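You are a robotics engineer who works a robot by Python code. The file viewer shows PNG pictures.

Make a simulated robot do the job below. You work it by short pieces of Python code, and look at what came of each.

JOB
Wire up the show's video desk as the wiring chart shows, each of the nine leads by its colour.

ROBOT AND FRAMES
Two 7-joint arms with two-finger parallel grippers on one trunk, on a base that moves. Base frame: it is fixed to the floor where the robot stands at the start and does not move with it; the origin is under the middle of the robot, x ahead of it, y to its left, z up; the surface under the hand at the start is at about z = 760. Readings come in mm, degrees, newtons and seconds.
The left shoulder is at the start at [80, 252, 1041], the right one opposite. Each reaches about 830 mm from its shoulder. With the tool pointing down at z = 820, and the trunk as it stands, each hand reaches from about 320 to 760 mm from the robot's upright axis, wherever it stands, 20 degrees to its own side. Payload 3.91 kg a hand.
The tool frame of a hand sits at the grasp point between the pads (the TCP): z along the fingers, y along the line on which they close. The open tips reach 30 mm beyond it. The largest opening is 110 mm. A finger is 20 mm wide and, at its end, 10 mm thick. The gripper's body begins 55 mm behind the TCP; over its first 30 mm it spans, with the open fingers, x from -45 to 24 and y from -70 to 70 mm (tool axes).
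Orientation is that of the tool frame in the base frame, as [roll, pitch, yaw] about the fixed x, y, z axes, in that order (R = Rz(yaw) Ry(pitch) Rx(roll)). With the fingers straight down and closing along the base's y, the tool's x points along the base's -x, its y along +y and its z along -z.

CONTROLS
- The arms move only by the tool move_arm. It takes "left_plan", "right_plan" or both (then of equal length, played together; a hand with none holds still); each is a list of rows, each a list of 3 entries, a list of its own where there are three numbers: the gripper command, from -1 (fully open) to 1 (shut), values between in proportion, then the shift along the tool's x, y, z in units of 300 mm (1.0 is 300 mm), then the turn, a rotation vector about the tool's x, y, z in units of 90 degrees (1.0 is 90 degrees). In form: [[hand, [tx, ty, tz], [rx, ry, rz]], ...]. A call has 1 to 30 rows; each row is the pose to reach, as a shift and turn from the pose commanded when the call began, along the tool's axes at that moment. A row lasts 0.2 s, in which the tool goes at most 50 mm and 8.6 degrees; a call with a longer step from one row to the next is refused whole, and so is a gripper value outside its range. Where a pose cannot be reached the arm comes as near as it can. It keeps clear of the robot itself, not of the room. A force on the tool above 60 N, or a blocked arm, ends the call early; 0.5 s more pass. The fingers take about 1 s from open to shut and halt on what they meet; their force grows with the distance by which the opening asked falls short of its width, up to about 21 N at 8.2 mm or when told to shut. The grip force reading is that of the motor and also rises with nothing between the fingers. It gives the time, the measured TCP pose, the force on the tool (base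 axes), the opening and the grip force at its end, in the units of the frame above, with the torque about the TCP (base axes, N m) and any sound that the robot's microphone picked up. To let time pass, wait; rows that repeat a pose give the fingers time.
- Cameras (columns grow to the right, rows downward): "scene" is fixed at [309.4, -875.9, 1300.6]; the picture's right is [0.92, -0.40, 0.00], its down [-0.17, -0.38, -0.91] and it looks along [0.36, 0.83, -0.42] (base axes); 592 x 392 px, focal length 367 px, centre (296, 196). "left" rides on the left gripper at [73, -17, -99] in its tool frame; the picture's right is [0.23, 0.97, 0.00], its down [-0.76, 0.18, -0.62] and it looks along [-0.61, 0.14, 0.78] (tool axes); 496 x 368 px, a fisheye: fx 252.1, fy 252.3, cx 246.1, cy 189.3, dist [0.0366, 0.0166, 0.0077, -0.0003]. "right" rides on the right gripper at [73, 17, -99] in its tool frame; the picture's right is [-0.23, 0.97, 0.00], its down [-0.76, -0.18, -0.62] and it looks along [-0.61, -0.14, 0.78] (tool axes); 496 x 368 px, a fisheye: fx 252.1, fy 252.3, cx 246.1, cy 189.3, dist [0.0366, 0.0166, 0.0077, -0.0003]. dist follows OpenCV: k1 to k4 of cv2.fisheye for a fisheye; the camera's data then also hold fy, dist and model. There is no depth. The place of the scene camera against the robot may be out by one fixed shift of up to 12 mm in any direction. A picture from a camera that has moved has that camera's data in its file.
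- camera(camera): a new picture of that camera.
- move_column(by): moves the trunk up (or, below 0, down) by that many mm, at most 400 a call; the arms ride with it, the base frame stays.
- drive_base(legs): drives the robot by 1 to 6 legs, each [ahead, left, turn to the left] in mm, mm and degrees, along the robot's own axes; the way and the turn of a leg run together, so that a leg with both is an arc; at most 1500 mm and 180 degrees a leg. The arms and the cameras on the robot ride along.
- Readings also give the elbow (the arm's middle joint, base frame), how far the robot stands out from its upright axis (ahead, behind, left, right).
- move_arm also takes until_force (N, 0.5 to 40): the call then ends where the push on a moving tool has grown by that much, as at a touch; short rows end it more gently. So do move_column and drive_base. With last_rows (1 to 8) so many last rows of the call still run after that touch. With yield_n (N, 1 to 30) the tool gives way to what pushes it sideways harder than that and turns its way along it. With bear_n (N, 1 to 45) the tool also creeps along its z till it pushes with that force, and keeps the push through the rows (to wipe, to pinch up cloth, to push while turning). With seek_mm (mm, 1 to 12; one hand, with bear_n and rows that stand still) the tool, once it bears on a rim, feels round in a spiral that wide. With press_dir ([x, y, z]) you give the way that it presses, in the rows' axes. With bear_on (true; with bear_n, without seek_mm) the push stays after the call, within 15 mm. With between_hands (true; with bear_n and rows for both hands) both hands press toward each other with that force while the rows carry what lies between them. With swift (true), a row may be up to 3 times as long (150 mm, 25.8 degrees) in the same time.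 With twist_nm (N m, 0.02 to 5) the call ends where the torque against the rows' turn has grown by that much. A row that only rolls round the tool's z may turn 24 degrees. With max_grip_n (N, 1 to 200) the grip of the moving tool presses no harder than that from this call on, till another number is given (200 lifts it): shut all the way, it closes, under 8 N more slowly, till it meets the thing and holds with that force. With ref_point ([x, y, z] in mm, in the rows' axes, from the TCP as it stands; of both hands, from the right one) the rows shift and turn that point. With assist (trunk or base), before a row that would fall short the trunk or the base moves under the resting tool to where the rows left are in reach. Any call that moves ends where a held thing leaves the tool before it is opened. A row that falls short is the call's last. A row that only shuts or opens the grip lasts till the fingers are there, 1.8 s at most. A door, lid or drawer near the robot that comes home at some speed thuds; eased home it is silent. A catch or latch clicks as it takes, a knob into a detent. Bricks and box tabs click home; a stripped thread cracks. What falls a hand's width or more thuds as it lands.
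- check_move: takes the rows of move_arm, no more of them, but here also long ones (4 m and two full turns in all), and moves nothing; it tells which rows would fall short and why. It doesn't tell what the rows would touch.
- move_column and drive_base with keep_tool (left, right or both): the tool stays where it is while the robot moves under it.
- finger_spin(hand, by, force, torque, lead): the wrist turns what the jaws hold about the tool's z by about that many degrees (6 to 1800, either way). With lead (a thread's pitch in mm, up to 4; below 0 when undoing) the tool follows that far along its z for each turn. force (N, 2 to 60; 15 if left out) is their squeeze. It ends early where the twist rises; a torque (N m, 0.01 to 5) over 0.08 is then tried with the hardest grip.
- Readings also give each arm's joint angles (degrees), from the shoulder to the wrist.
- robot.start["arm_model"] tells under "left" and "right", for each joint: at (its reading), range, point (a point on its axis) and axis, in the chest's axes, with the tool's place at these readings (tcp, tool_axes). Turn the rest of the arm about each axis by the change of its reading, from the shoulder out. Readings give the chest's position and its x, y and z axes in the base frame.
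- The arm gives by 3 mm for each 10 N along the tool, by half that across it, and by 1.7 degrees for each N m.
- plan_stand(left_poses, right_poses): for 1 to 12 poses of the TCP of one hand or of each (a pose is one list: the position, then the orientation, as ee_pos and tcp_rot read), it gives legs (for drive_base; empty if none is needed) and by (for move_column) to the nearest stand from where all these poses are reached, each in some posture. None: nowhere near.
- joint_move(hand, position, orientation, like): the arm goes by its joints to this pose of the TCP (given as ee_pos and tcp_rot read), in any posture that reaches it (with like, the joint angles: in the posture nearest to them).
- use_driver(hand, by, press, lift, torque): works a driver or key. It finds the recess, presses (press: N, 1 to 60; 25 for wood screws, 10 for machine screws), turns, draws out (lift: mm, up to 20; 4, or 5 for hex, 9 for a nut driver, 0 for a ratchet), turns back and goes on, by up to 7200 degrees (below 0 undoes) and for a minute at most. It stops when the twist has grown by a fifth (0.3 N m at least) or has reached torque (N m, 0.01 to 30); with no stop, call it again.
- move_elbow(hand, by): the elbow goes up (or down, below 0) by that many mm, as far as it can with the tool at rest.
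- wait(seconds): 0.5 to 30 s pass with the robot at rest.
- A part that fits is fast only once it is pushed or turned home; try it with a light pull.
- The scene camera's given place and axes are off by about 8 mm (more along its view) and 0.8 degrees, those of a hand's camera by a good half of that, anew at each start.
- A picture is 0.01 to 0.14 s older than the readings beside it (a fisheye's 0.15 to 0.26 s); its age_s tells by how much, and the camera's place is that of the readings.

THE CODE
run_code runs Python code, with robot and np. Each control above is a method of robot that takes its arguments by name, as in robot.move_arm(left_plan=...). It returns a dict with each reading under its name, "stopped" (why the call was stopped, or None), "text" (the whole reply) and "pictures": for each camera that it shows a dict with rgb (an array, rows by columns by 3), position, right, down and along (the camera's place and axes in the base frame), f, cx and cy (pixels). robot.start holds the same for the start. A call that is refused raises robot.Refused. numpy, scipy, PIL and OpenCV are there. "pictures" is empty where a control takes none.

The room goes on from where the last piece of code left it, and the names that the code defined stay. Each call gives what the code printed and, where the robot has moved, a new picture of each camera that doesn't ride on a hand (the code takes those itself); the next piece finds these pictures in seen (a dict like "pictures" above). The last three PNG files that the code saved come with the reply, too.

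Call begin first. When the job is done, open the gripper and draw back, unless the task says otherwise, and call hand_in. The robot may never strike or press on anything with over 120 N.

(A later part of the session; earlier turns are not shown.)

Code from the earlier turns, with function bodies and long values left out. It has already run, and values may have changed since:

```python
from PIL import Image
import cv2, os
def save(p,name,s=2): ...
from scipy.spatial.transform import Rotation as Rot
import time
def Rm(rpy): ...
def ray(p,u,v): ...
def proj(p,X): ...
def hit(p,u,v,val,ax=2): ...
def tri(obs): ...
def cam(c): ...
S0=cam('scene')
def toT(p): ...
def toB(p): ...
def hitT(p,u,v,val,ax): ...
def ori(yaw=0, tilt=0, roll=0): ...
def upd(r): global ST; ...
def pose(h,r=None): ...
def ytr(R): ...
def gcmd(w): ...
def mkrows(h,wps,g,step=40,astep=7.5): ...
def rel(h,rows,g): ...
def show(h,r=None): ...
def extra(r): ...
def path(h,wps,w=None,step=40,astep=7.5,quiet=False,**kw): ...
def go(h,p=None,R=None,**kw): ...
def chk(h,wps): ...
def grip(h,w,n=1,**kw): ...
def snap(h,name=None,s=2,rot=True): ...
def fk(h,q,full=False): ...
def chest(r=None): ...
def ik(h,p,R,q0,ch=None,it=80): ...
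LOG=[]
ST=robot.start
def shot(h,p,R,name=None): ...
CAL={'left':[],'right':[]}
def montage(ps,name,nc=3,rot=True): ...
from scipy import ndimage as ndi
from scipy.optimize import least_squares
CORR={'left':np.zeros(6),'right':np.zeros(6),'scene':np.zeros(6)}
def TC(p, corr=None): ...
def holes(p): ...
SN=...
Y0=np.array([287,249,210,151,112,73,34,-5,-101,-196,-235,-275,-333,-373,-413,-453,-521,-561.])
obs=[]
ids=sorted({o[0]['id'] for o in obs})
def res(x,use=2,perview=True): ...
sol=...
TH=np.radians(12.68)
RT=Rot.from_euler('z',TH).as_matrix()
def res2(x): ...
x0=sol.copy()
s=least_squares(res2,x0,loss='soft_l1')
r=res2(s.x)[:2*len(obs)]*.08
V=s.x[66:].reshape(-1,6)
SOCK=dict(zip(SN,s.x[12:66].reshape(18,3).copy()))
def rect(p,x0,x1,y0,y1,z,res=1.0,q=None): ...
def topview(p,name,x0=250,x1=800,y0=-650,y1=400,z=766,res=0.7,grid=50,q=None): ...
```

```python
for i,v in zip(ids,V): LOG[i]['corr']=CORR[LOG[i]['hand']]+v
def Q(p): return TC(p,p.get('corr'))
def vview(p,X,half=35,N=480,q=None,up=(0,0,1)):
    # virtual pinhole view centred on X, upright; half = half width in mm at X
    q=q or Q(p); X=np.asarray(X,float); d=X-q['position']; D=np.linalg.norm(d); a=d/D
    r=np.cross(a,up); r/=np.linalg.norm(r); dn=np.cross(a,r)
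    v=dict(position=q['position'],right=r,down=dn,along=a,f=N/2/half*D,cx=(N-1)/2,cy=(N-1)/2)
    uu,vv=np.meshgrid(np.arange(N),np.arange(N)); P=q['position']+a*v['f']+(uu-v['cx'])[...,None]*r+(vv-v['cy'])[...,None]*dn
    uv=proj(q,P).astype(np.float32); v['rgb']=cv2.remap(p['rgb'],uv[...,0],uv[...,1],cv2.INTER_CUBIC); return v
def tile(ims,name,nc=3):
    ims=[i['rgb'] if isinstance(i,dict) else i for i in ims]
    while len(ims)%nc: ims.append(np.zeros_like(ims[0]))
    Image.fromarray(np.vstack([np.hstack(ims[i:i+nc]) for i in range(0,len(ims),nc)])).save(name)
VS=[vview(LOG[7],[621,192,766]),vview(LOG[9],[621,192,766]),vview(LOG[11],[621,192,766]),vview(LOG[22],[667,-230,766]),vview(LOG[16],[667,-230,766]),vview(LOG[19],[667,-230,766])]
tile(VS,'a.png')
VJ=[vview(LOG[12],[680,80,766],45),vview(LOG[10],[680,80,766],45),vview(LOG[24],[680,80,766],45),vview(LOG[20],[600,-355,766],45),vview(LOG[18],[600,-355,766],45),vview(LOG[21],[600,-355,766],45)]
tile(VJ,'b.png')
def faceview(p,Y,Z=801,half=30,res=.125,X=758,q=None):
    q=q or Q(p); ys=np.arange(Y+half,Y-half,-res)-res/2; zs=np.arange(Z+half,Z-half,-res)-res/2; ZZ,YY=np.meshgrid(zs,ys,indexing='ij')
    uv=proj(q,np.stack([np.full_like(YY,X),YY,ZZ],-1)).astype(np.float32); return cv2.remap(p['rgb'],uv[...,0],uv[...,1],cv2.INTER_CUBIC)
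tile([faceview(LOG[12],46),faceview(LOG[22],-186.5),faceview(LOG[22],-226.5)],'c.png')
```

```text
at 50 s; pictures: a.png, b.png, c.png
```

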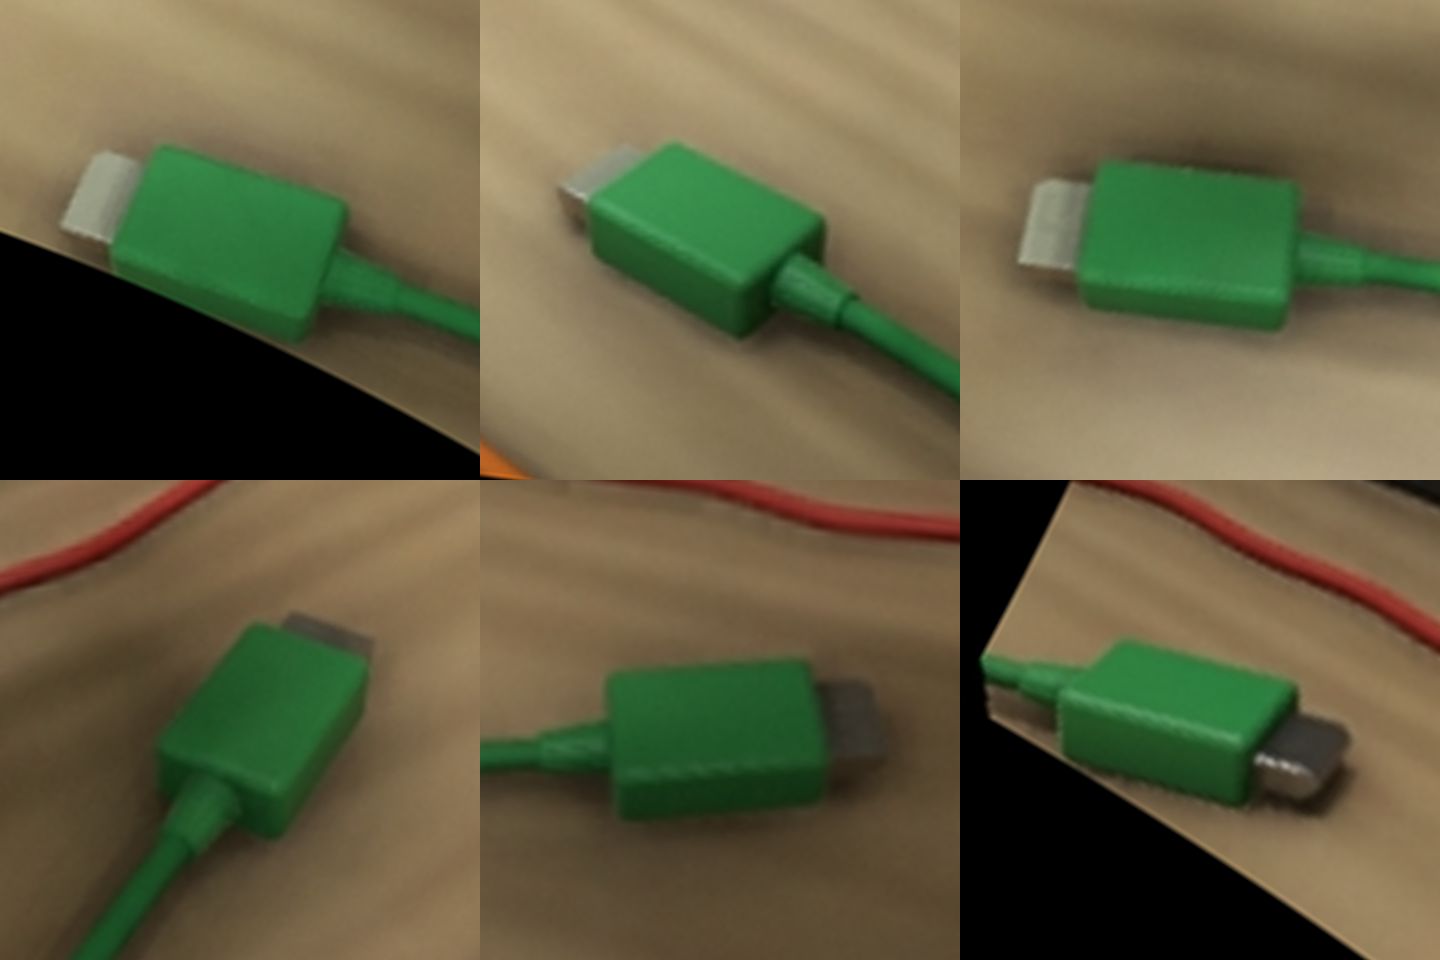

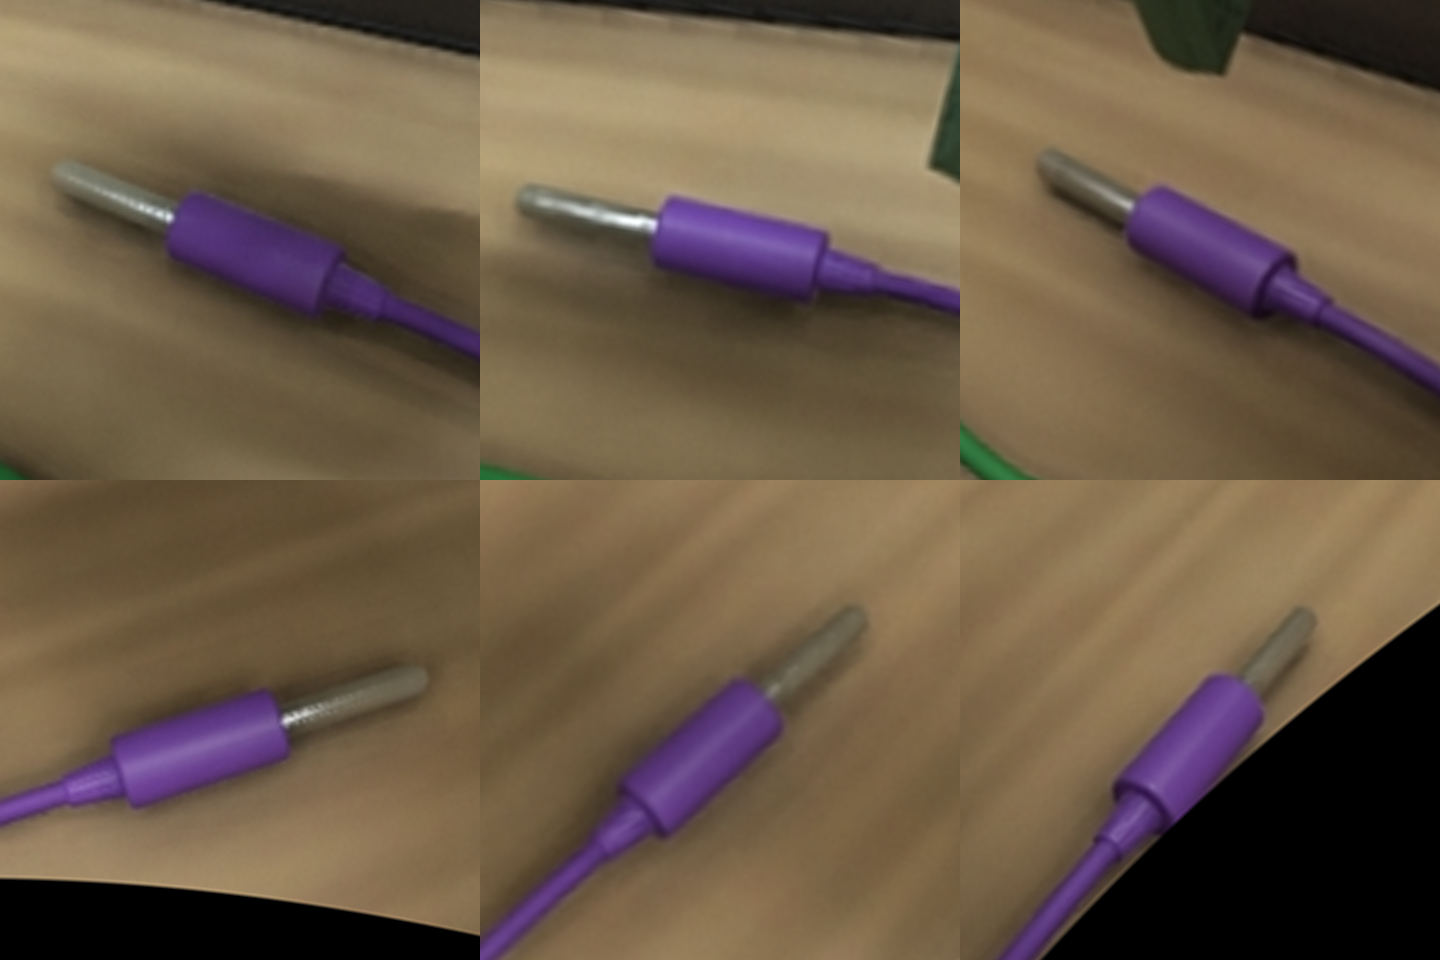

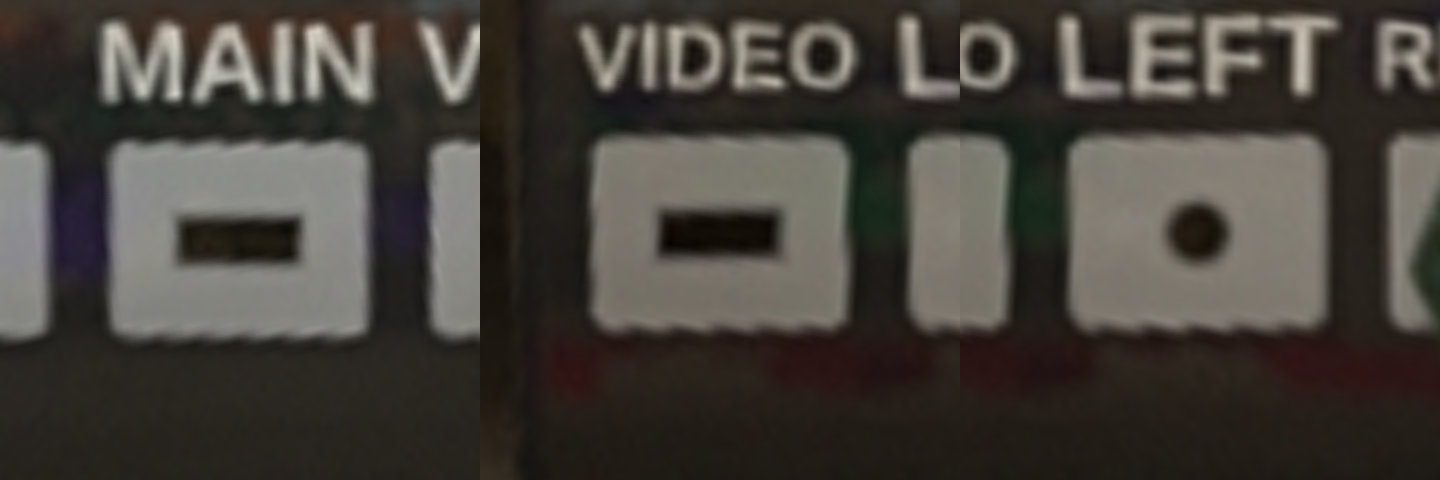

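```python
src='''
from scipy.spatial import ConvexHull
import itertools
_sph=np.array([v for v in itertools.product([0,.5,1],repeat=3) if max(v)==1]); _sph=_sph/np.linalg.norm(_sph,axis=1)[:,None]
def rbox(x0,x1,W,H,r):
    c=np.array([(x0+x1)/2,0,0]); hs=np.array([(x1-x0)/2,W/2,H/2])-r
    return np.vstack([c+np.array(s)*(hs+r*_sph) for s in itertools.product([-1,1],repeat=3)])
def rev(prof,n=24):
    a=np.arange(n)*2*np.pi/n
    return np.vstack([np.c_[np.full(n,x),r*np.cos(a),r*np.sin(a)] for x,r in prof])
DIM={'F':[30,21,11,9,14,4.5],'J':[30,14,14,26,6.35,6.35]}
def parts(kind,d=None):
    L,W,H,l,w,t=DIM[kind] if d is None else d
    if kind=='F':
        return [rbox(-L/2,L/2,W,H,1.2),np.vstack([rbox(L/2,L/2+l-1.2,w,t,.5),rbox(L/2,L/2+l,w-2,t-2,.3)]),rev([(-L/2,4.3),(-L/2-11,2.8),(-L/2-25,3)],12)]
    return [rev([(-L/2,W/2-.7),(-L/2+.7,W/2),(L/2-.7,W/2),(L/2,W/2-.7)]),rev([(L/2,w/2),(L/2+l-2,w/2),(L/2+l,w/2-1.6)]),rev([(-L/2,4.5),(-L/2-11,2.8),(-L/2-25,3)],12)]
def hull(v,P):
    uv=proj(v,P); H=ConvexHull(uv); return uv[H.vertices],H.equations
def sdist(eq,pts): return (pts@eq[:,:2].T+eq[:,2]).max(1)
def samples(poly,step):
    a=poly;b=np.roll(poly,-1,0);ln=np.linalg.norm(b-a,axis=1);cs=np.r_[0,np.cumsum(ln)]
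    s=np.arange(step/2,cs[-1],step);i=np.searchsorted(cs,s)-1;t=(b-a)[i]/ln[i,None]
    return a[i]+t*(s-cs[i])[:,None],np.c_[t[:,1],-t[:,0]]
def bil(img,P):
    return cv2.remap(img,P[...,0].astype(np.float32).reshape(P.shape[0],-1),P[...,1].astype(np.float32).reshape(P.shape[0],-1),cv2.INTER_LINEAR)
def prep(v,X):
    v['ppm']=v['f']/np.linalg.norm(np.asarray(X)-v['position'])
    lab=cv2.cvtColor(v['rgb'].astype(np.float32)/255,cv2.COLOR_RGB2Lab); v['lab']=cv2.GaussianBlur(lab,(0,0),1.2); return v
def edgepts(v,PP,rng,occ=(),use=(0,1),wl=0.8):
    hs=[hull(v,P) for P in PP]; oc=[hull(v,P) for P in occ]; out=[]; k=v['ppm']
    for i in use:
        pt,n=samples(hs[i][0],1.0*k); ok=np.ones(len(pt),bool)
        for j,hh in enumerate(hs):
            if j!=i: ok&=sdist(hh[1],pt)>(1.0*k)
        for hh in oc: ok&=sdist(hh[1],pt)>0.7*k
        pt,n=pt[ok],n[ok]
        if len(pt)==0: out.append(np.zeros((0,2))); continue
        t=np.arange(-rng-.4,rng+.41,0.1); tg=np.c_[-n[:,1],n[:,0]]
        prof=sum(bil(v['lab'],pt[:,None]+n[:,None]*t[None,:,None]*k+tg[:,None]*o*k) for o in (-.5,0,.5))/3
        g=(prof[:,4:]-prof[:,:-4])*np.array([wl,1,1]); g=np.linalg.norm(g,axis=2); tt=t[2:-2]
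        g=ndi.gaussian_filter1d(g,1.5,axis=1)
        j=np.argmax(g*np.exp(-(tt/rng)**2/3),1); gm=g[np.arange(len(j)),j]
        good=(gm>2.0)&(j>0)&(j<len(tt)-1)&(bil(v['lab'],(pt+n*2*k)[:,None])[:,0,0]>0.3)
        out.append((pt+n*tt[j][:,None]*k)[good])
    return out
def fitm(vs,model,x0,sig,occ=None,use=(0,1),rngs=(2.5,1.5,1,.8),wts=(1,.6)):
    # model(x,i) -> list of point sets
    x0=np.array(x0,float); x=x0.copy(); sig=np.array(sig,float)
    for rng in rngs:
        E=[edgepts(v,model(x,i),rng,occ[i] if occ else (),use) for i,v in enumerate(vs)]
        def f(x):
            r=[]
            for i,v in enumerate(vs):
                PP=model(x,i)
                for u,e in zip(use,E[i]):
                    if len(e): r.append(sdist(hull(v,PP[u])[1],e)/v['ppm']/0.25*wts[u])
            r=np.concatenate(r); r=np.sign(r)*np.sqrt(np.log1p(r*r))
            return np.r_[r*.6,(x-x0)/sig]
        s=least_squares(f,x,diff_step=None,x_scale=sig,max_nfev=25); x=s.x
    return x,E,np.sqrt(np.diag(np.linalg.inv(s.jac.T@s.jac)))
def place(PP,c,yaw,pitch=0,roll=0):
    R=Rot.from_euler('ZYX',[yaw,-pitch,roll],degrees=True).as_matrix(); return [P@R.T+c for P in PP]
def draw(v,PP,E=None,col=(255,255,255),im=None):
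    im=v['rgb'].copy() if im is None else im
    for P in PP:
        pt,n=samples(hull(v,P)[0],5)
        for a in pt: cv2.circle(im,(int(a[0]*16),int(a[1]*16)),10,col,-1,cv2.LINE_AA,4)
    if E:
        for e in E:
            for a in e: cv2.circle(im,(int(a[0]*16),int(a[1]*16)),16,(255,0,255),-1,cv2.LINE_AA,4)
    return im
'''
open('lib2.py','w').write(src); exec(src)
for v,X in zip(VS,[[621,192,766]]*3+[[667,-230,766]]*3): prep(v,X)
for v,X in zip(VJ,[[680,80,766]]*3+[[600,-355,766]]*3): prep(v,X)
print([tri([(VS[1],588-480,200),(VS[2],1082-960,262),(VS[0],115,245)]), tri([(VS[3],255,625-480),(VS[4],808-480,660-480),(VS[5],1297-960,683-480)])])
def mF(x,i):
    o=0 if i<3 else 4; return place(parts('F',x[8:14]),x[o:o+3],x[o+3])
t=time.time()
x,E,sd=fitm(VS,mF,[620,192,766,90,667,-230,766,-67,30,21,11,9,14,4.5],[5,5,5,10]*2+[2]*6,rngs=(3,3,2,1.5,1,.8)); print(x,sd,time.time()-t)
tile([draw(v,mF(x,i)[:2],E[i]) for i,v in enumerate(VS)],'a.png')
def mJ(x,i):
    o=0 if i<3 else 4; return place(parts('J',[x[8],x[9],0,x[10],x[11],0]),x[o:o+3],x[o+3])
x,E,sd=fitm(VJ,mJ,[678,74,767,80,600,-347,767,-94,30,14,26,6.35],[5,5,5,10]*2+[2]*4,rngs=(3,3,2,1.5,1,.8)); print(x,sd)
tile([draw(v,mJ(x,i)[:2],E[i]) for i,v in enumerate(VJ)],'b.png')
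```

```text
[(array([609.83, 206.33, 772.14]), [array([ 6.3, -3. ]), array([-1.7,  5.8]), array([-2.5, -0.3])]), (array([ 676.29, -240.35,  772.64]), [array([ 0.4, -2.4]), array([-1.7, -1.3]), array([-0.9,  3.1])])]
[ 619.16  192.87  767.33   95.37  662.21 -230.63  767.9   -67.22   29.27   19.53   11.37    9.3    14.34    4.31] [0.11 0.09 0.17 0.27 0.08 0.08 0.09 0.27 0.12 0.12 0.17 0.17 0.39 0.44] 13.002265214920044
[ 676.22   75.61  768.22   81.82  596.86 -345.87  768.01  -93.63   30.12   13.46   29.66    1.82] [0.28 0.13 0.3  0.16 0.11 0.14 0.29 0.19 0.15 0.05 0.36 0.13]
at 50 s; pictures: a.png, b.png
```

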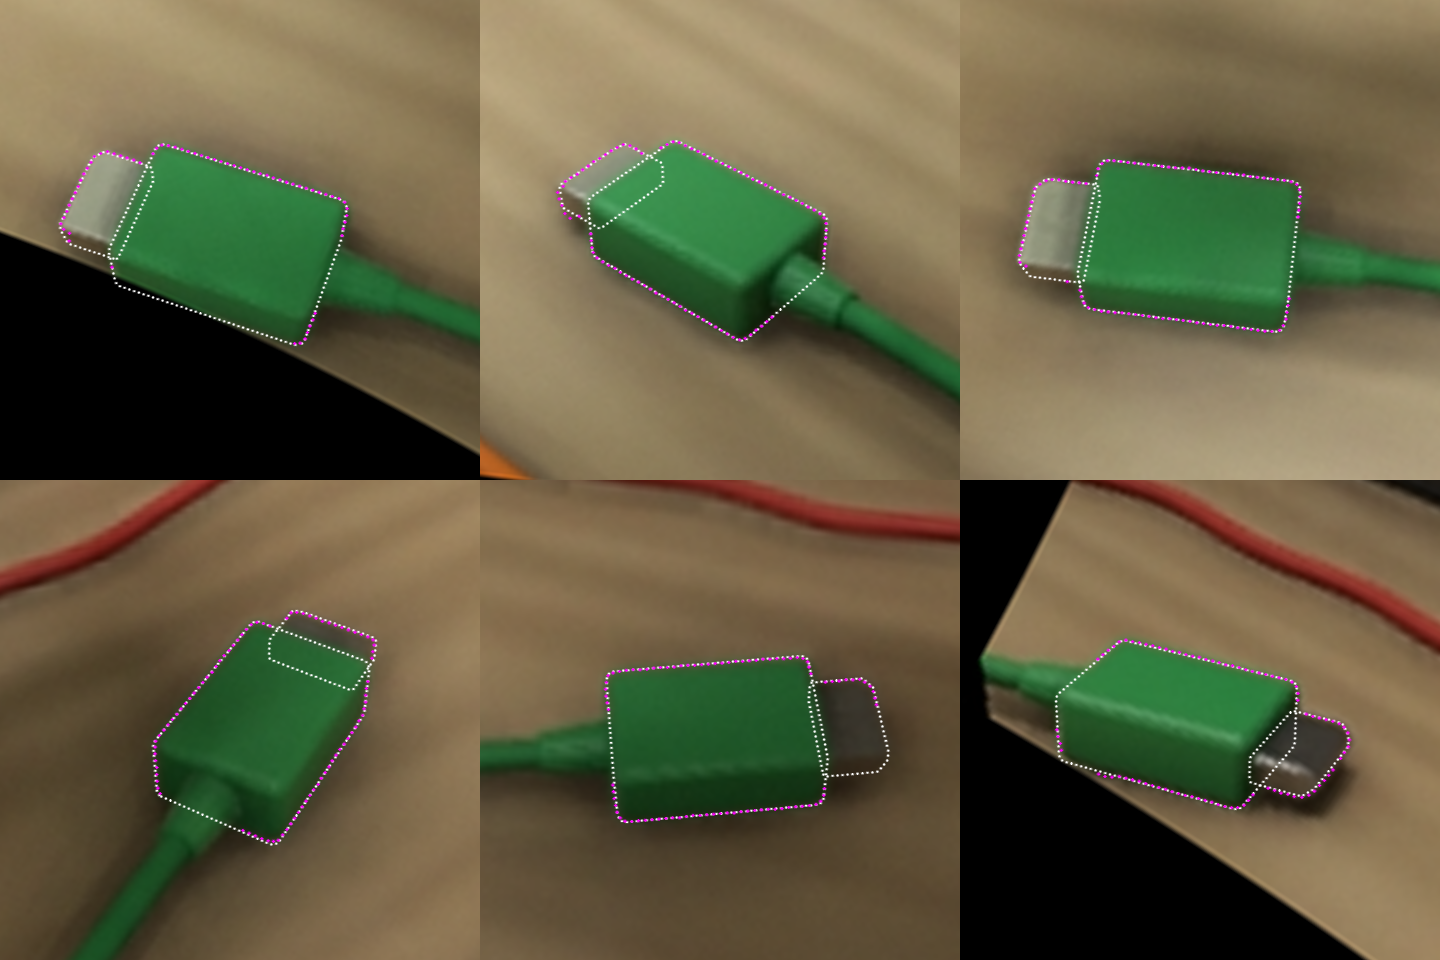

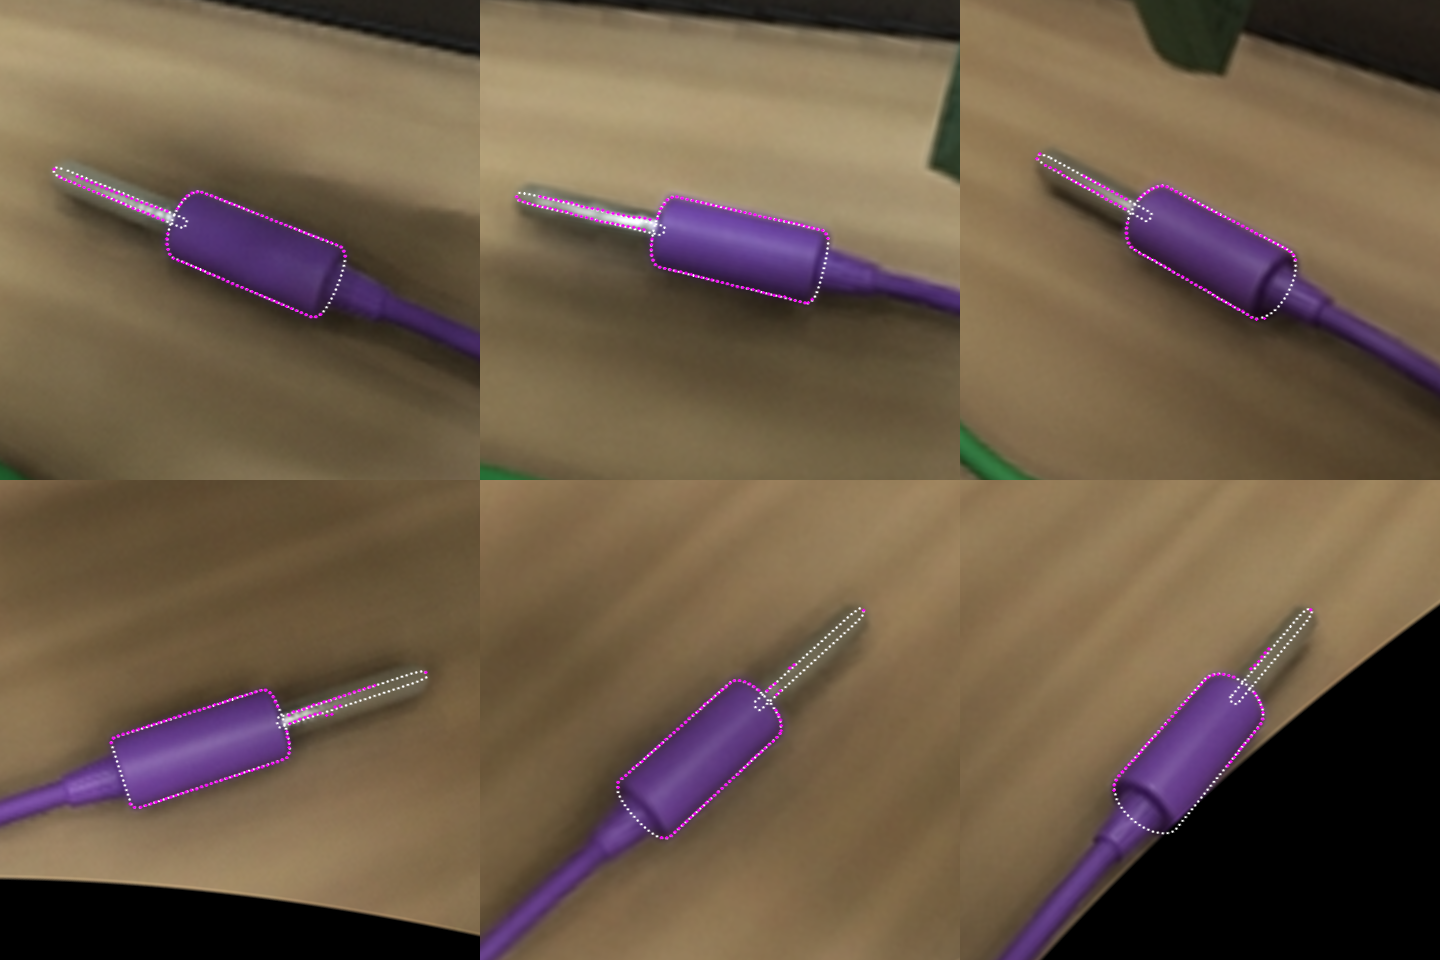

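```python
DIM['F']=[29.5,19.7,11.3,9.3,14.2,4.5]; DIM['J']=[30,13.5,13.5,29.5,6.35,6.35]
print(ST['text'])
def extra(r):
    keys=('time','left_','right_','trunk travel','robot x','stands out','chest ','at ','left joints allow','right joints allow')
    t=[l for l in r['text'].split('\n') if l.strip() and not l.startswith(keys)]
    if t: print('   >>',' | '.join(t))
qL=ST['left_joint angles']; qR=np.array(ST['right_joint angles']); qRf=qR.copy(); qRf[4]+=180;qRf[5]*=-1;qRf[6]+=180
np.set_printoptions(precision=0)
for n in ['WIDE','A','VIEW','IN','VIDEO','RRIGHT','SRIGHT','TWO','PAN']:
    p=SOCK[n]+[-28,0,20]
    print(n,'L',ik('left',p,ori(0,25),qL),'\n      R',ik('right',p,ori(0,25),qRf))
print()
for n,p,yaw in [('grL',(620,190),90),('orL',(580,300),90),('yeL',(385,160),90),('teL',(340,-60),90),('whL',(538,-20),90),('grR',(662,-230),-67),('orR',(565,-130),-90),('yeR',(430,-265),-90),('teR',(385,-495),-90),('whR',(540,-455),-90)]:
    p=np.array([*p,790.])
    print(n,'L',ik('left',p,ori(yaw,25),qL),'\n      R',ik('right',p,ori(yaw,25),qRf))
np.set_printoptions(precision=2)
```

```text
time: 50.5
left_ee_pos: [429.9, 358.3, 961.1]
left_tcp_rot: [-180.0, 15.2, -166.5]
left_ft_force: [0.2, 0.3, 0.3]
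left_mean force: [0.28, -0.18, -0.54]
left_wrist_torque: [-0.01, -0.02, 0.0]
left_width: 109.7
left_gripper_force: 0.1
left_joint angles: [142.2, 76.8, -88.9, 128.7, 91.5, -95.8, 64.8]
left_elbow: [179.5, 568.3, 1068.6]
right_ee_pos: [612.9, -160.6, 902.6]
right_tcp_rot: [169.6, 19.7, -150.3]
right_ft_force: [0.0, 0.2, 0.3]
right_mean force: [-0.21, -0.27, 0.0]
right_wrist_torque: [0.02, 0.02, -0.02]
right_width: 110.0
right_gripper_force: 0.0
right_joint angles: [124.4, 39.0, -83.8, 89.5, -86.7, 74.6, -161.2]
right_elbow: [357.5, -438.2, 1045.4]
trunk travel left (down, up): [-300.0, 214.0]
robot x, y, heading: [2.0, -2.5, 0.3]
stands out: [662.0, 316.0, 637.0, 509.0]
chest position: [63.6, -0.5, 1048.5]
chest axes: [[0.8319, 0.0, -0.5549], [0.0, 1.0, -0.0001], [0.5549, 0.0, 0.8319]]
WIDE L (array([124.,  60., -98.,  82.,  76., -62.,  39.]), np.float64(4.682929836166544e-05), array([ 380.,  453., 1034.])) 
      R (array([109., -22., -87.,  41.,  51., -55.,  68.]), np.float64(1.241055766387244), array([ 343., -180.,  993.]))
A L (array([124.,  45., -98.,  82.,  70., -67.,  56.]), np.float64(3.305836847464405e-05), array([ 431.,  380., 1033.])) 
      R (array([113., -22., -87.,  37.,  56., -58.,  58.]), np.float64(0.6760152356538627), array([ 345., -181., 1008.]))
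VIEW L (array([123.,  22., -98.,  68.,  70., -71.,  64.]), np.float64(0.0001418751770166695), array([ 467.,  252., 1031.])) 
      R (array([116., -22., -84.,  26.,  63., -62.,  40.]), np.float64(0.1910143509542016), array([ 346., -181., 1015.]))
IN L (array([122.,   5., -97.,  49.,  72., -71.,  62.]), np.float64(4.906164712184949e-05), array([ 459.,  151., 1025.])) 
      R (array([119., -22., -90.,   3.,  80., -61.,  19.]), np.float64(0.05032863908632494), array([ 348., -190., 1013.]))
VIDEO L (array([119., -22., -98.,   6.,  78., -66.,  46.]), np.float64(0.11018404936115114), array([ 413.,   46., 1016.])) 
      R (array([120.,  -5., -91.,  30.,  78., -63.,  25.]), np.float64(0.0002914116528809141), array([ 356., -276., 1014.]))
RRIGHT L (array([118., -22., -90.,  17.,  65., -61.,  57.]), np.float64(0.2858310880523209), array([ 389.,   14., 1009.])) 
      R (array([120.,   4., -90.,  34.,  79., -63.,  20.]), np.float64(0.000838071042407087), array([ 349., -331., 1013.]))
SRIGHT L (array([ 120.,  -22., -101.,   24.,   72.,  -52.,   67.]), np.float64(0.5846922591795813), array([ 388.,   14., 1000.])) 
      R (array([119.,   9., -87.,  27.,  84., -62.,   6.]), np.float64(0.00045406370269310546), array([ 342., -361., 1012.]))
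TWO L (array([115., -22., -88.,  27.,  56., -50.,  69.]), np.float64(0.8562622423384659), array([ 389.,   15., 1008.])) 
      R (array([119.,   5., -85.,   3.,  92., -61., -16.]), np.float64(0.0591117503053247), array([ 337., -375., 1012.]))
PAN L (array([113., -22., -87.,  29.,  52., -44.,  74.]), np.float64(1.260502866286299), array([ 388.,   15., 1001.])) 
      R (array([118.,  13., -84.,   3.,  96., -61., -26.]), np.float64(0.23421113368249172), array([ 317., -419., 1006.]))

grL L (array([ 122.,   40., -100.,   87.,   77., -100.,  150.]), np.float64(0.00035860424167007365), array([ 442.,  355., 1023.])) 
      R (array([115., -22., -92.,  40.,  97., -53., -40.]), np.float64(0.38423262397646674), array([ 338., -179.,  966.]))
orL L (array([ 123.,   59., -102.,  101.,   73.,  -99.,  146.]), np.float64(4.299012351410035e-05), array([ 384.,  449., 1028.])) 
      R (array([113., -22., -92.,  48.,  85., -46., -22.]), np.float64(0.7294881703576606), array([ 332., -178.,  946.]))
yeL L (array([  95.,   53.,  -74.,  134.,   74., -114.,  171.]), np.float64(0.2593655307693734), array([384., 426., 938.])) 
      R (array([114., -14., -95.,  87.,  81., -62.,  -1.]), np.float64(7.975731827187063e-05), array([ 350., -226.,  982.]))
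teL L (array([ 169.,  -22., -140.,  109.,  150.,  -50.,  171.]), np.float64(0.11291853905175454), array([ 325.,   39., 1235.])) 
      R (array([112.,  26., -93., 125.,  78., -64.,  -3.]), np.float64(5.671418506385742e-05), array([ 296., -445.,  972.]))
whL L (array([ 116.,   13.,  -93.,   81.,   80., -109.,  171.]), np.float64(0.0007843051377208628), array([463., 198., 994.])) 
      R (array([113.,   6., -87.,  75.,  94., -68., -37.]), np.float64(0.00018355781081546234), array([ 343., -339.,  976.]))
grR L (array([116., -10., -90.,  31.,  91., -60., -15.]), np.float64(0.00014966662787875532), array([427.,  73., 995.])) 
      R (array([119.,  -3., -97.,  40.,  67., -86., 101.]), np.float64(8.068699681972371e-05), array([ 355., -287., 1005.]))
orR L (array([118.,  20., -95.,  83.,  92., -59., -16.]), np.float64(0.00017362907187013258), array([ 466.,  240., 1003.])) 
      R (array([ 118.,   -6.,  -95.,   59.,   72., -103.,  141.]), np.float64(0.0002138055823732932), array([ 355., -273., 1000.]))
yeR L (array([119.,  -1., -98.,  85.,  82., -57.,  11.]), np.float64(2.5586909691545693e-05), array([ 448.,  120., 1007.])) 
      R (array([ 116.,   28.,  -95.,  109.,   72., -108.,  158.]), np.float64(7.361683791539535e-06), array([ 291., -458.,  996.]))
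teR L (array([114., -22., -99.,  50.,  80., -49.,  13.]), np.float64(0.7603108308875635), array([377.,  17., 949.])) 
      R (array([118.,  64., -96., 114.,  63., -96., 129.]), np.float64(3.9669353351756366e-05), array([ 130., -580., 1017.]))
whR L (array([109., -22., -79.,  37.,  73., -51., -16.]), np.float64(0.48275601876876867), array([386.,  15., 989.])) 
      R (array([119.,  37., -96.,  78.,  66., -93., 120.]), np.float64(0.000571607658045718), array([ 261., -497., 1012.]))
at 50 s; pictures: none, as the robot has not moved
```

```python
print(ik('left',[350,260,950],ori(-100,5),qL))
go('left',[350,260,950],ori(-100,5))
a=snap('left','a.png',3)
print('knee',hitT(S0,103,356,-90,1),hitT(S0,121,350,-90,1),hitT(S0,121,350,-150,1))
```

```text
(array([ 143.62,   88.99,  -84.03,  143.  ,  116.  , -100.96,  -29.51]), np.float64(0.05519352552708991), array([ 238.11,  544.73, 1052.42]))
   >> left hand out of reach, approached as far as the arm can: row 13 (row 13: joint 4 at its end (1 is at the shoulder); short by 8.0 mm and 4.0 degrees)
left t=53 p [367.13 261.39 951.1 ] ytr [-89.52   6.4    0.5 ] F [-0.86 -0.63  0.6 ] w 109.7 gf 0.2 q [138  90 -79 144 113 -99 -20] 
knee [115.7 -90.  546.5] [157.36 -90.   540.36] [ 153.91 -150.    595.15]
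at 53 s; pictures: scene, a.png
```

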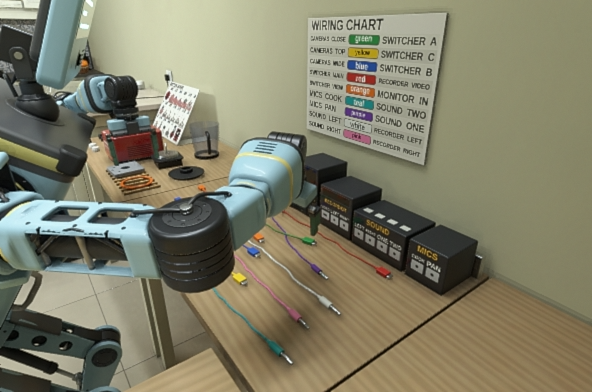

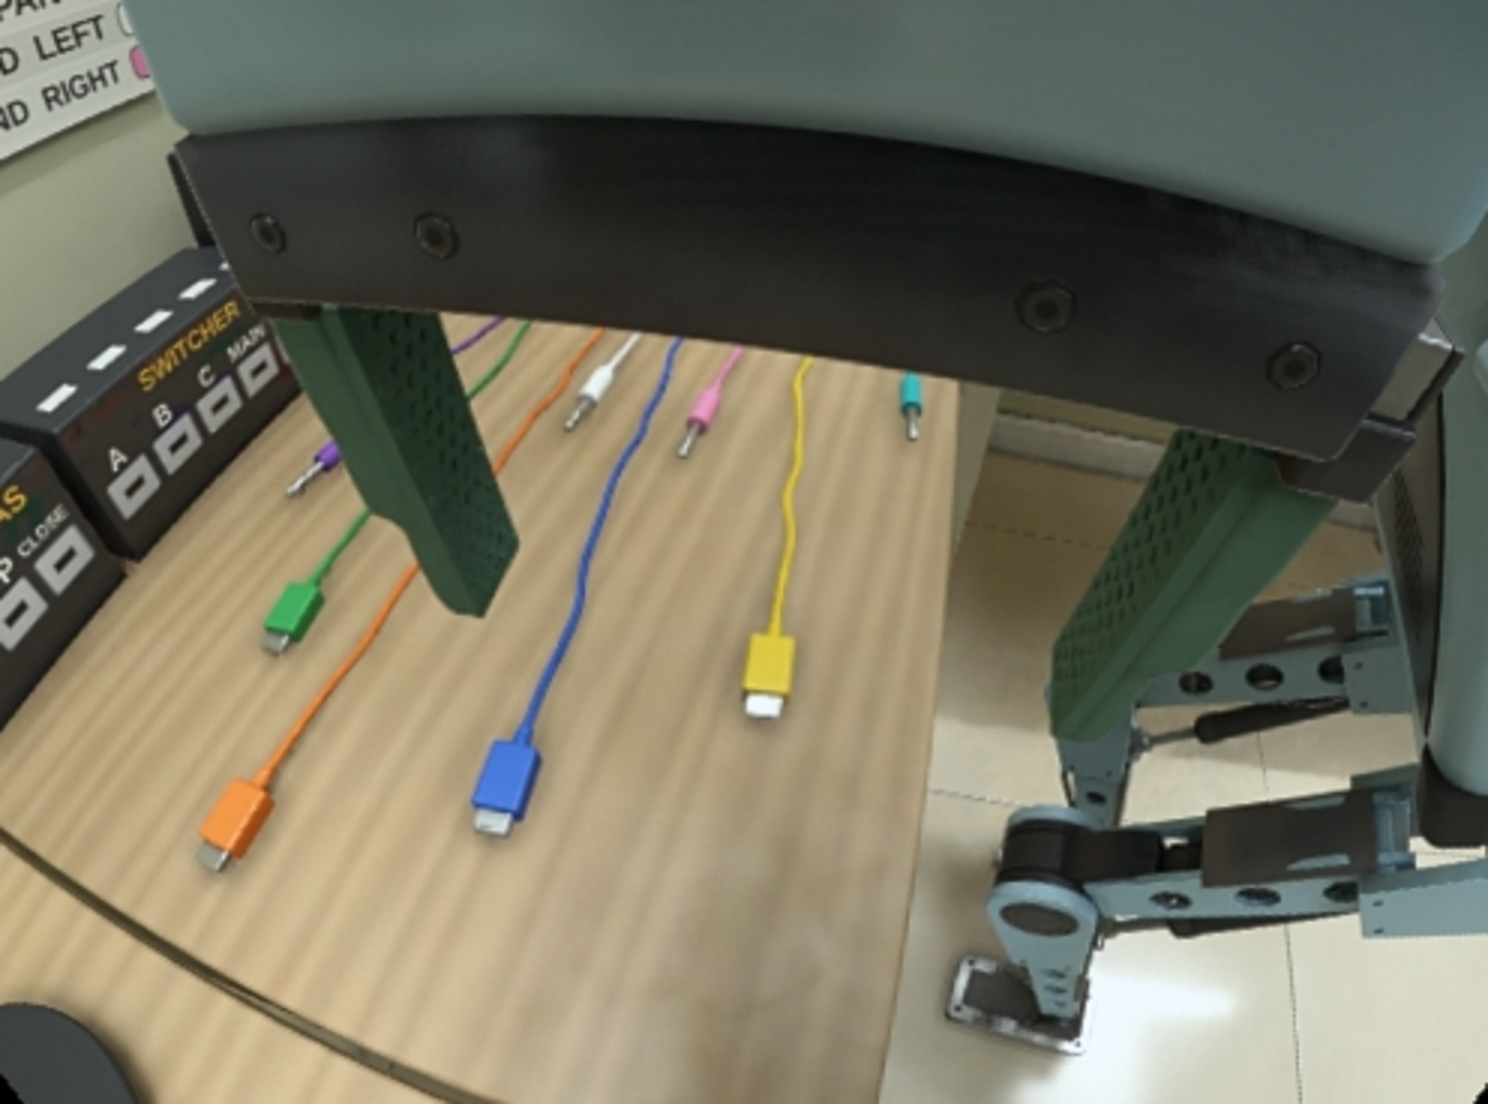

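```python
q=TC(a)
def px(u,v,s=3): return (495-(u+.5)/s+.5,367-(v+.5)/s+.5)
print('knee',hit(q,*px(990,900),520),'foot',hit(q,*px(948,1000),20),'edge',hit(q,*px(930,800),761))
go('left',[470,230,980],ori(0,15))
go('right',[470,-280,1000],ori(0,15))
qq=np.array(ST['right_joint angles']); qq[4]+=180;qq[5]*=-1;qq[6]+=180
r=upd(robot.joint_move(hand='right',position=list(ST['right_ee_pos']),orientation=list(ST['right_tcp_rot']),like=list(qq))); extra(r); show('right')
def base(r=None):
    r=r or ST; b=r['robot x, y, heading']; p=toT([b[0],b[1],0]); return np.array([p[0],p[1],b[2]-np.degrees(TH)])
print(base())
```

```text
knee [215.1  151.03 520.  ] foot [124.54 114.67  20.  ] edge [307.13 202.41 761.  ]
left t=56 p [470.69 228.76 978.6 ] ytr [ 0.19 15.   -0.1 ] F [-0.63 -0.99 -0.1 ] w 109.7 gf 0.1 q [138  74 -81 133  94 -99  72] 
right t=58 p [ 472.62 -282.02 1000.8 ] ytr [-0.23 15.1  -0.19] F [-0.14 -1.1  -0.6 ] w 110.0 gf 0.0 q [ 137   42  -84  108  -87   93 -125] 
right t=64 p [ 473.6  -281.32  999.7 ] ytr [-0.38 15.3   0.  ] F [ 0.59 -0.13 -0.4 ] w 110.0 gf 0.1 q [132  41 -80 109  89 -95  55] 
[  1.4   -2.88 -12.38]
at 64 s; pictures: scene
```

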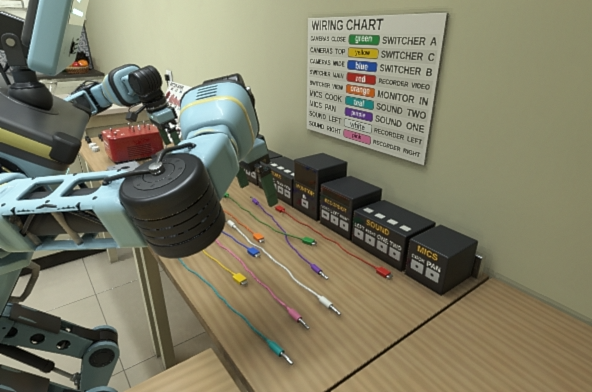

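```python
def drive(X,Y,H,**kw):
    b=base(); d=Rot.from_euler('z',-b[2],degrees=True).apply([X-b[0],Y-b[1],0]); legs=[]
    if np.hypot(*d[:2])>4: legs.append([float(d[0]),float(d[1]),0.])
    if abs(H-b[2])>1: legs.append([0.,0.,float(H-b[2])])
    if legs:
        r=upd(robot.drive_base(legs=legs,**kw)); extra(r); print('base',base(),r['stopped'])
drive(70,-20,0)
show('left');show('right');print(chest())
go('right',[520,-200,950],ori(0,15))
go('left',[520,200,950],ori(0,15))
a=snap('left','a.png',2);b=snap('right','b.png',2)
```

```text
base [ 69.73 -15.79   0.02] None
left t=66 p [477.52 308.3  978.5 ] ytr [12.52 14.9   0.  ] F [-0.08 -0.8  -0.5 ] w 109.7 gf 0.1 q [131  74 -77 134  92 -99  72] 
right t=66 p [ 591.48 -190.17  999.8 ] ytr [12.17 15.2  -0.19] F [ 0.32 -0.38 -0.1 ] w 110.0 gf 0.0 q [132  41 -80 109  89 -95  55] 
(array([ 129.26,  -18.63, 1068.3 ]), array([[ 0.84,  0.  ,  0.54],
       [-0.  ,  1.  , -0.  ],
       [-0.54,  0.  ,  0.84]]))
right t=67 p [ 519.59 -201.26  950.9 ] ytr [ 0.05 15.3   0.1 ] F [-0.83  0.39 -0.4 ] w 110.0 gf 0.0 q [128  48 -81 127  86 -95  79] 
left t=68 p [519.21 198.37 949.6 ] ytr [-0.28 14.9   0.  ] F [-0.24 -0.15  1.  ] w 109.7 gf 0.1 q [124  54 -80 128  84 -95  74]
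at 68 s; pictures: scene, a.png, b.png
```

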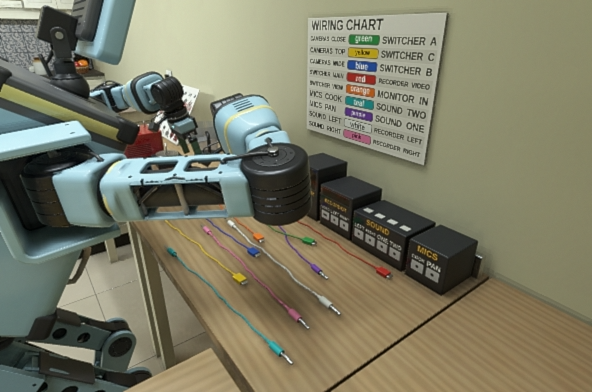

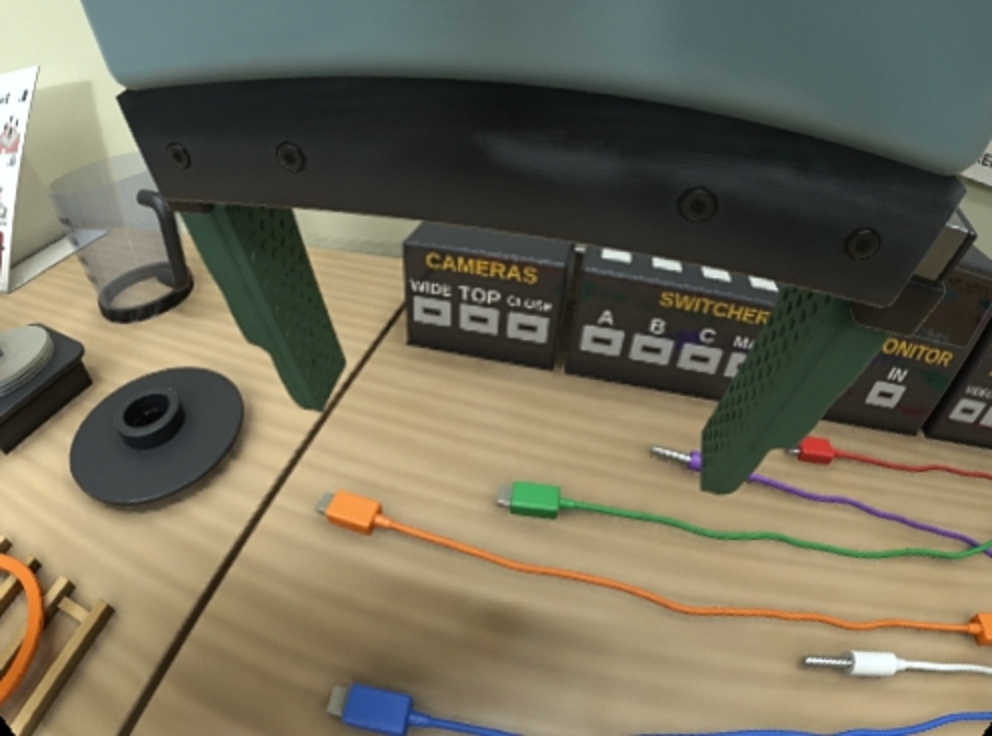

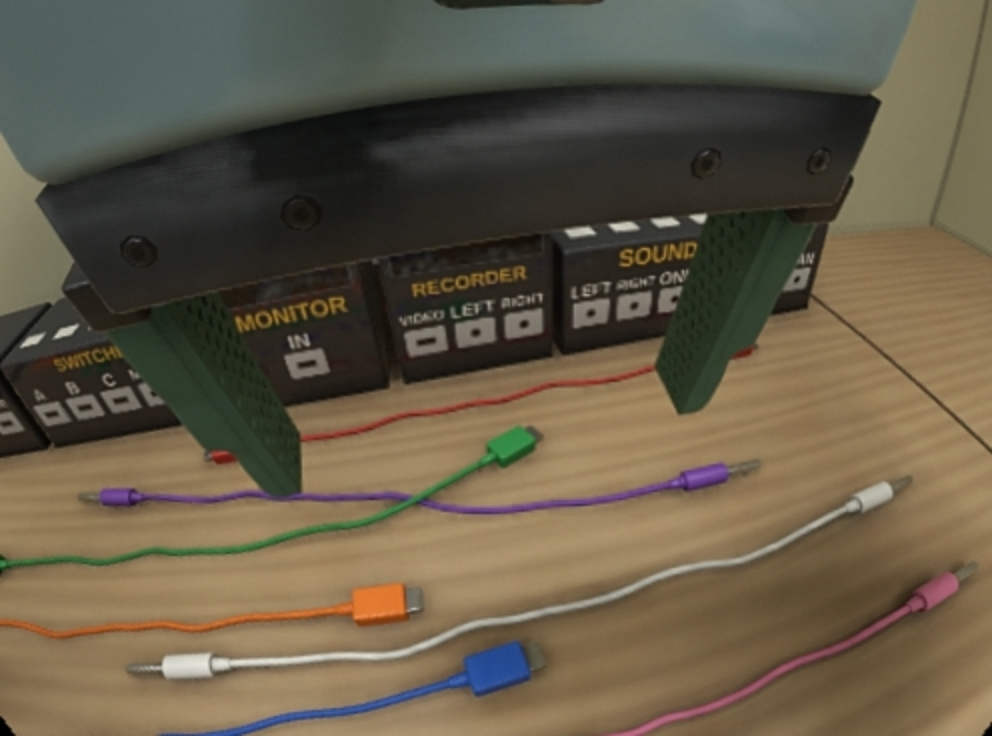

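```python
def loc(p,sig=(1,1,1,.2,.2,.2),verbose=True,skip=()):
    q=TC(p); hs=holes(p); ob=[]
    for o in hs:
        X=hit(q,o[0],o[1],758,0); n=min(SN,key=lambda n:np.linalg.norm(SOCK[n]-X))
        if np.linalg.norm(SOCK[n]-X)<9 and n not in skip: ob.append((n,np.array(o[:2]),X-SOCK[n]))
    c0=CORR[p['hand']]; sig=np.array(sig)
    if not ob: print('no sockets seen'); p['corr']=c0; return np.zeros(3)
    def f(x):
        qq=TC(p,c0+x); return np.r_[np.concatenate([(proj(qq,SOCK[n])-uv)/.1 for n,uv,_ in ob]),x/sig]
    s=least_squares(f,np.zeros(6),loss='soft_l1'); p['corr']=c0+s.x; qq=Q(p)
    # shift of the tool point implied
    tp=pose(p['hand'],p['st'])[0]; Rq=np.c_[q['right'],q['down'],q['along']]; Rqq=np.c_[qq['right'],qq['down'],qq['along']]
    d=qq['position']+Rqq@Rq.T@(tp-q['position'])-tp
    if verbose: print('loc',[n for n,_,_ in ob],'rms %.2f'%(f(s.x)[:-6].std()*.1),'dcam',s.x,'tool true-read',d)
    return d
loc(a);loc(b)
go('left',[525,170,830],ori(0,25),w=20)
go('right',[530,-40,850],ori(80,30))
go('left',[525,170,800],ori(0,25))
r=go('left',[525,170,783],ori(0,25),step=1.0,until_force=3)
upd(robot.wait(seconds=.5));show('left')
a=snap('left','a.png',3);b=snap('right','b.png',3)
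```

```text
loc ['VIDEO', 'IN', 'C', 'B', 'A', 'CLOSE', 'TOP', 'WIDE'] rms 0.02 dcam [-0.17 -0.28 -0.28  0.05  0.29 -0.08] tool true-read [-0.52  0.32 -0.17]
loc ['B', 'C', 'IN', 'VIDEO', 'RLEFT', 'RRIGHT', 'SLEFT', 'SRIGHT'] rms 0.03 dcam [-0.72 -0.07  0.51  0.03 -0.09 -0.04] tool true-read [ 0.13 -0.93 -0.47]
left t=69 p [526.43 170.81 832.  ] ytr [ 0.41 25.2   0.18] F [0.22 0.05 0.1 ] w 19.6 gf 0.1 q [110  50 -90 133  53 -86  84] 
right t=72 p [531.87 -40.54 849.1 ] ytr [79.82 29.9   0.35] F [-0.12 -0.08  0.6 ] w 110.0 gf 0.0 q [111  34 -86 114  81 -62   0] 
left t=72 p [526.97 171.82 796.3 ] ytr [-0.09 25.2   0.18] F [ 0.04 -0.73  0.1 ] w 19.6 gf 0.0 q [106  50 -92 131  48 -83  84] 
   >> stopped in row 10 (left hand): the force on the tool changed by as much as was asked; the commanded pose now lies on the row's line, as far along as the tool got
left t=75 p [525.48 168.87 791.8 ] ytr [-0.25 24.9  -0.36] F [-0.66 -0.67  0.2 ] w 19.6 gf 0.1 q [106  50 -94 131  47 -82  85] STOP:stopped in row 10 (left hand): the force on the tool changed by as much as was asked; the commanded pose now lies on the row's line, as far along as the tool got
left t=75 p [525.51 168.97 791.8 ] ytr [-0.25 24.9  -0.36] F [-0.21  0.87 -0.9 ] w 19.6 gf 0.1 q [106  50 -94 131  47 -82  85]
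at 75 s; pictures: scene, a.png, b.png
```

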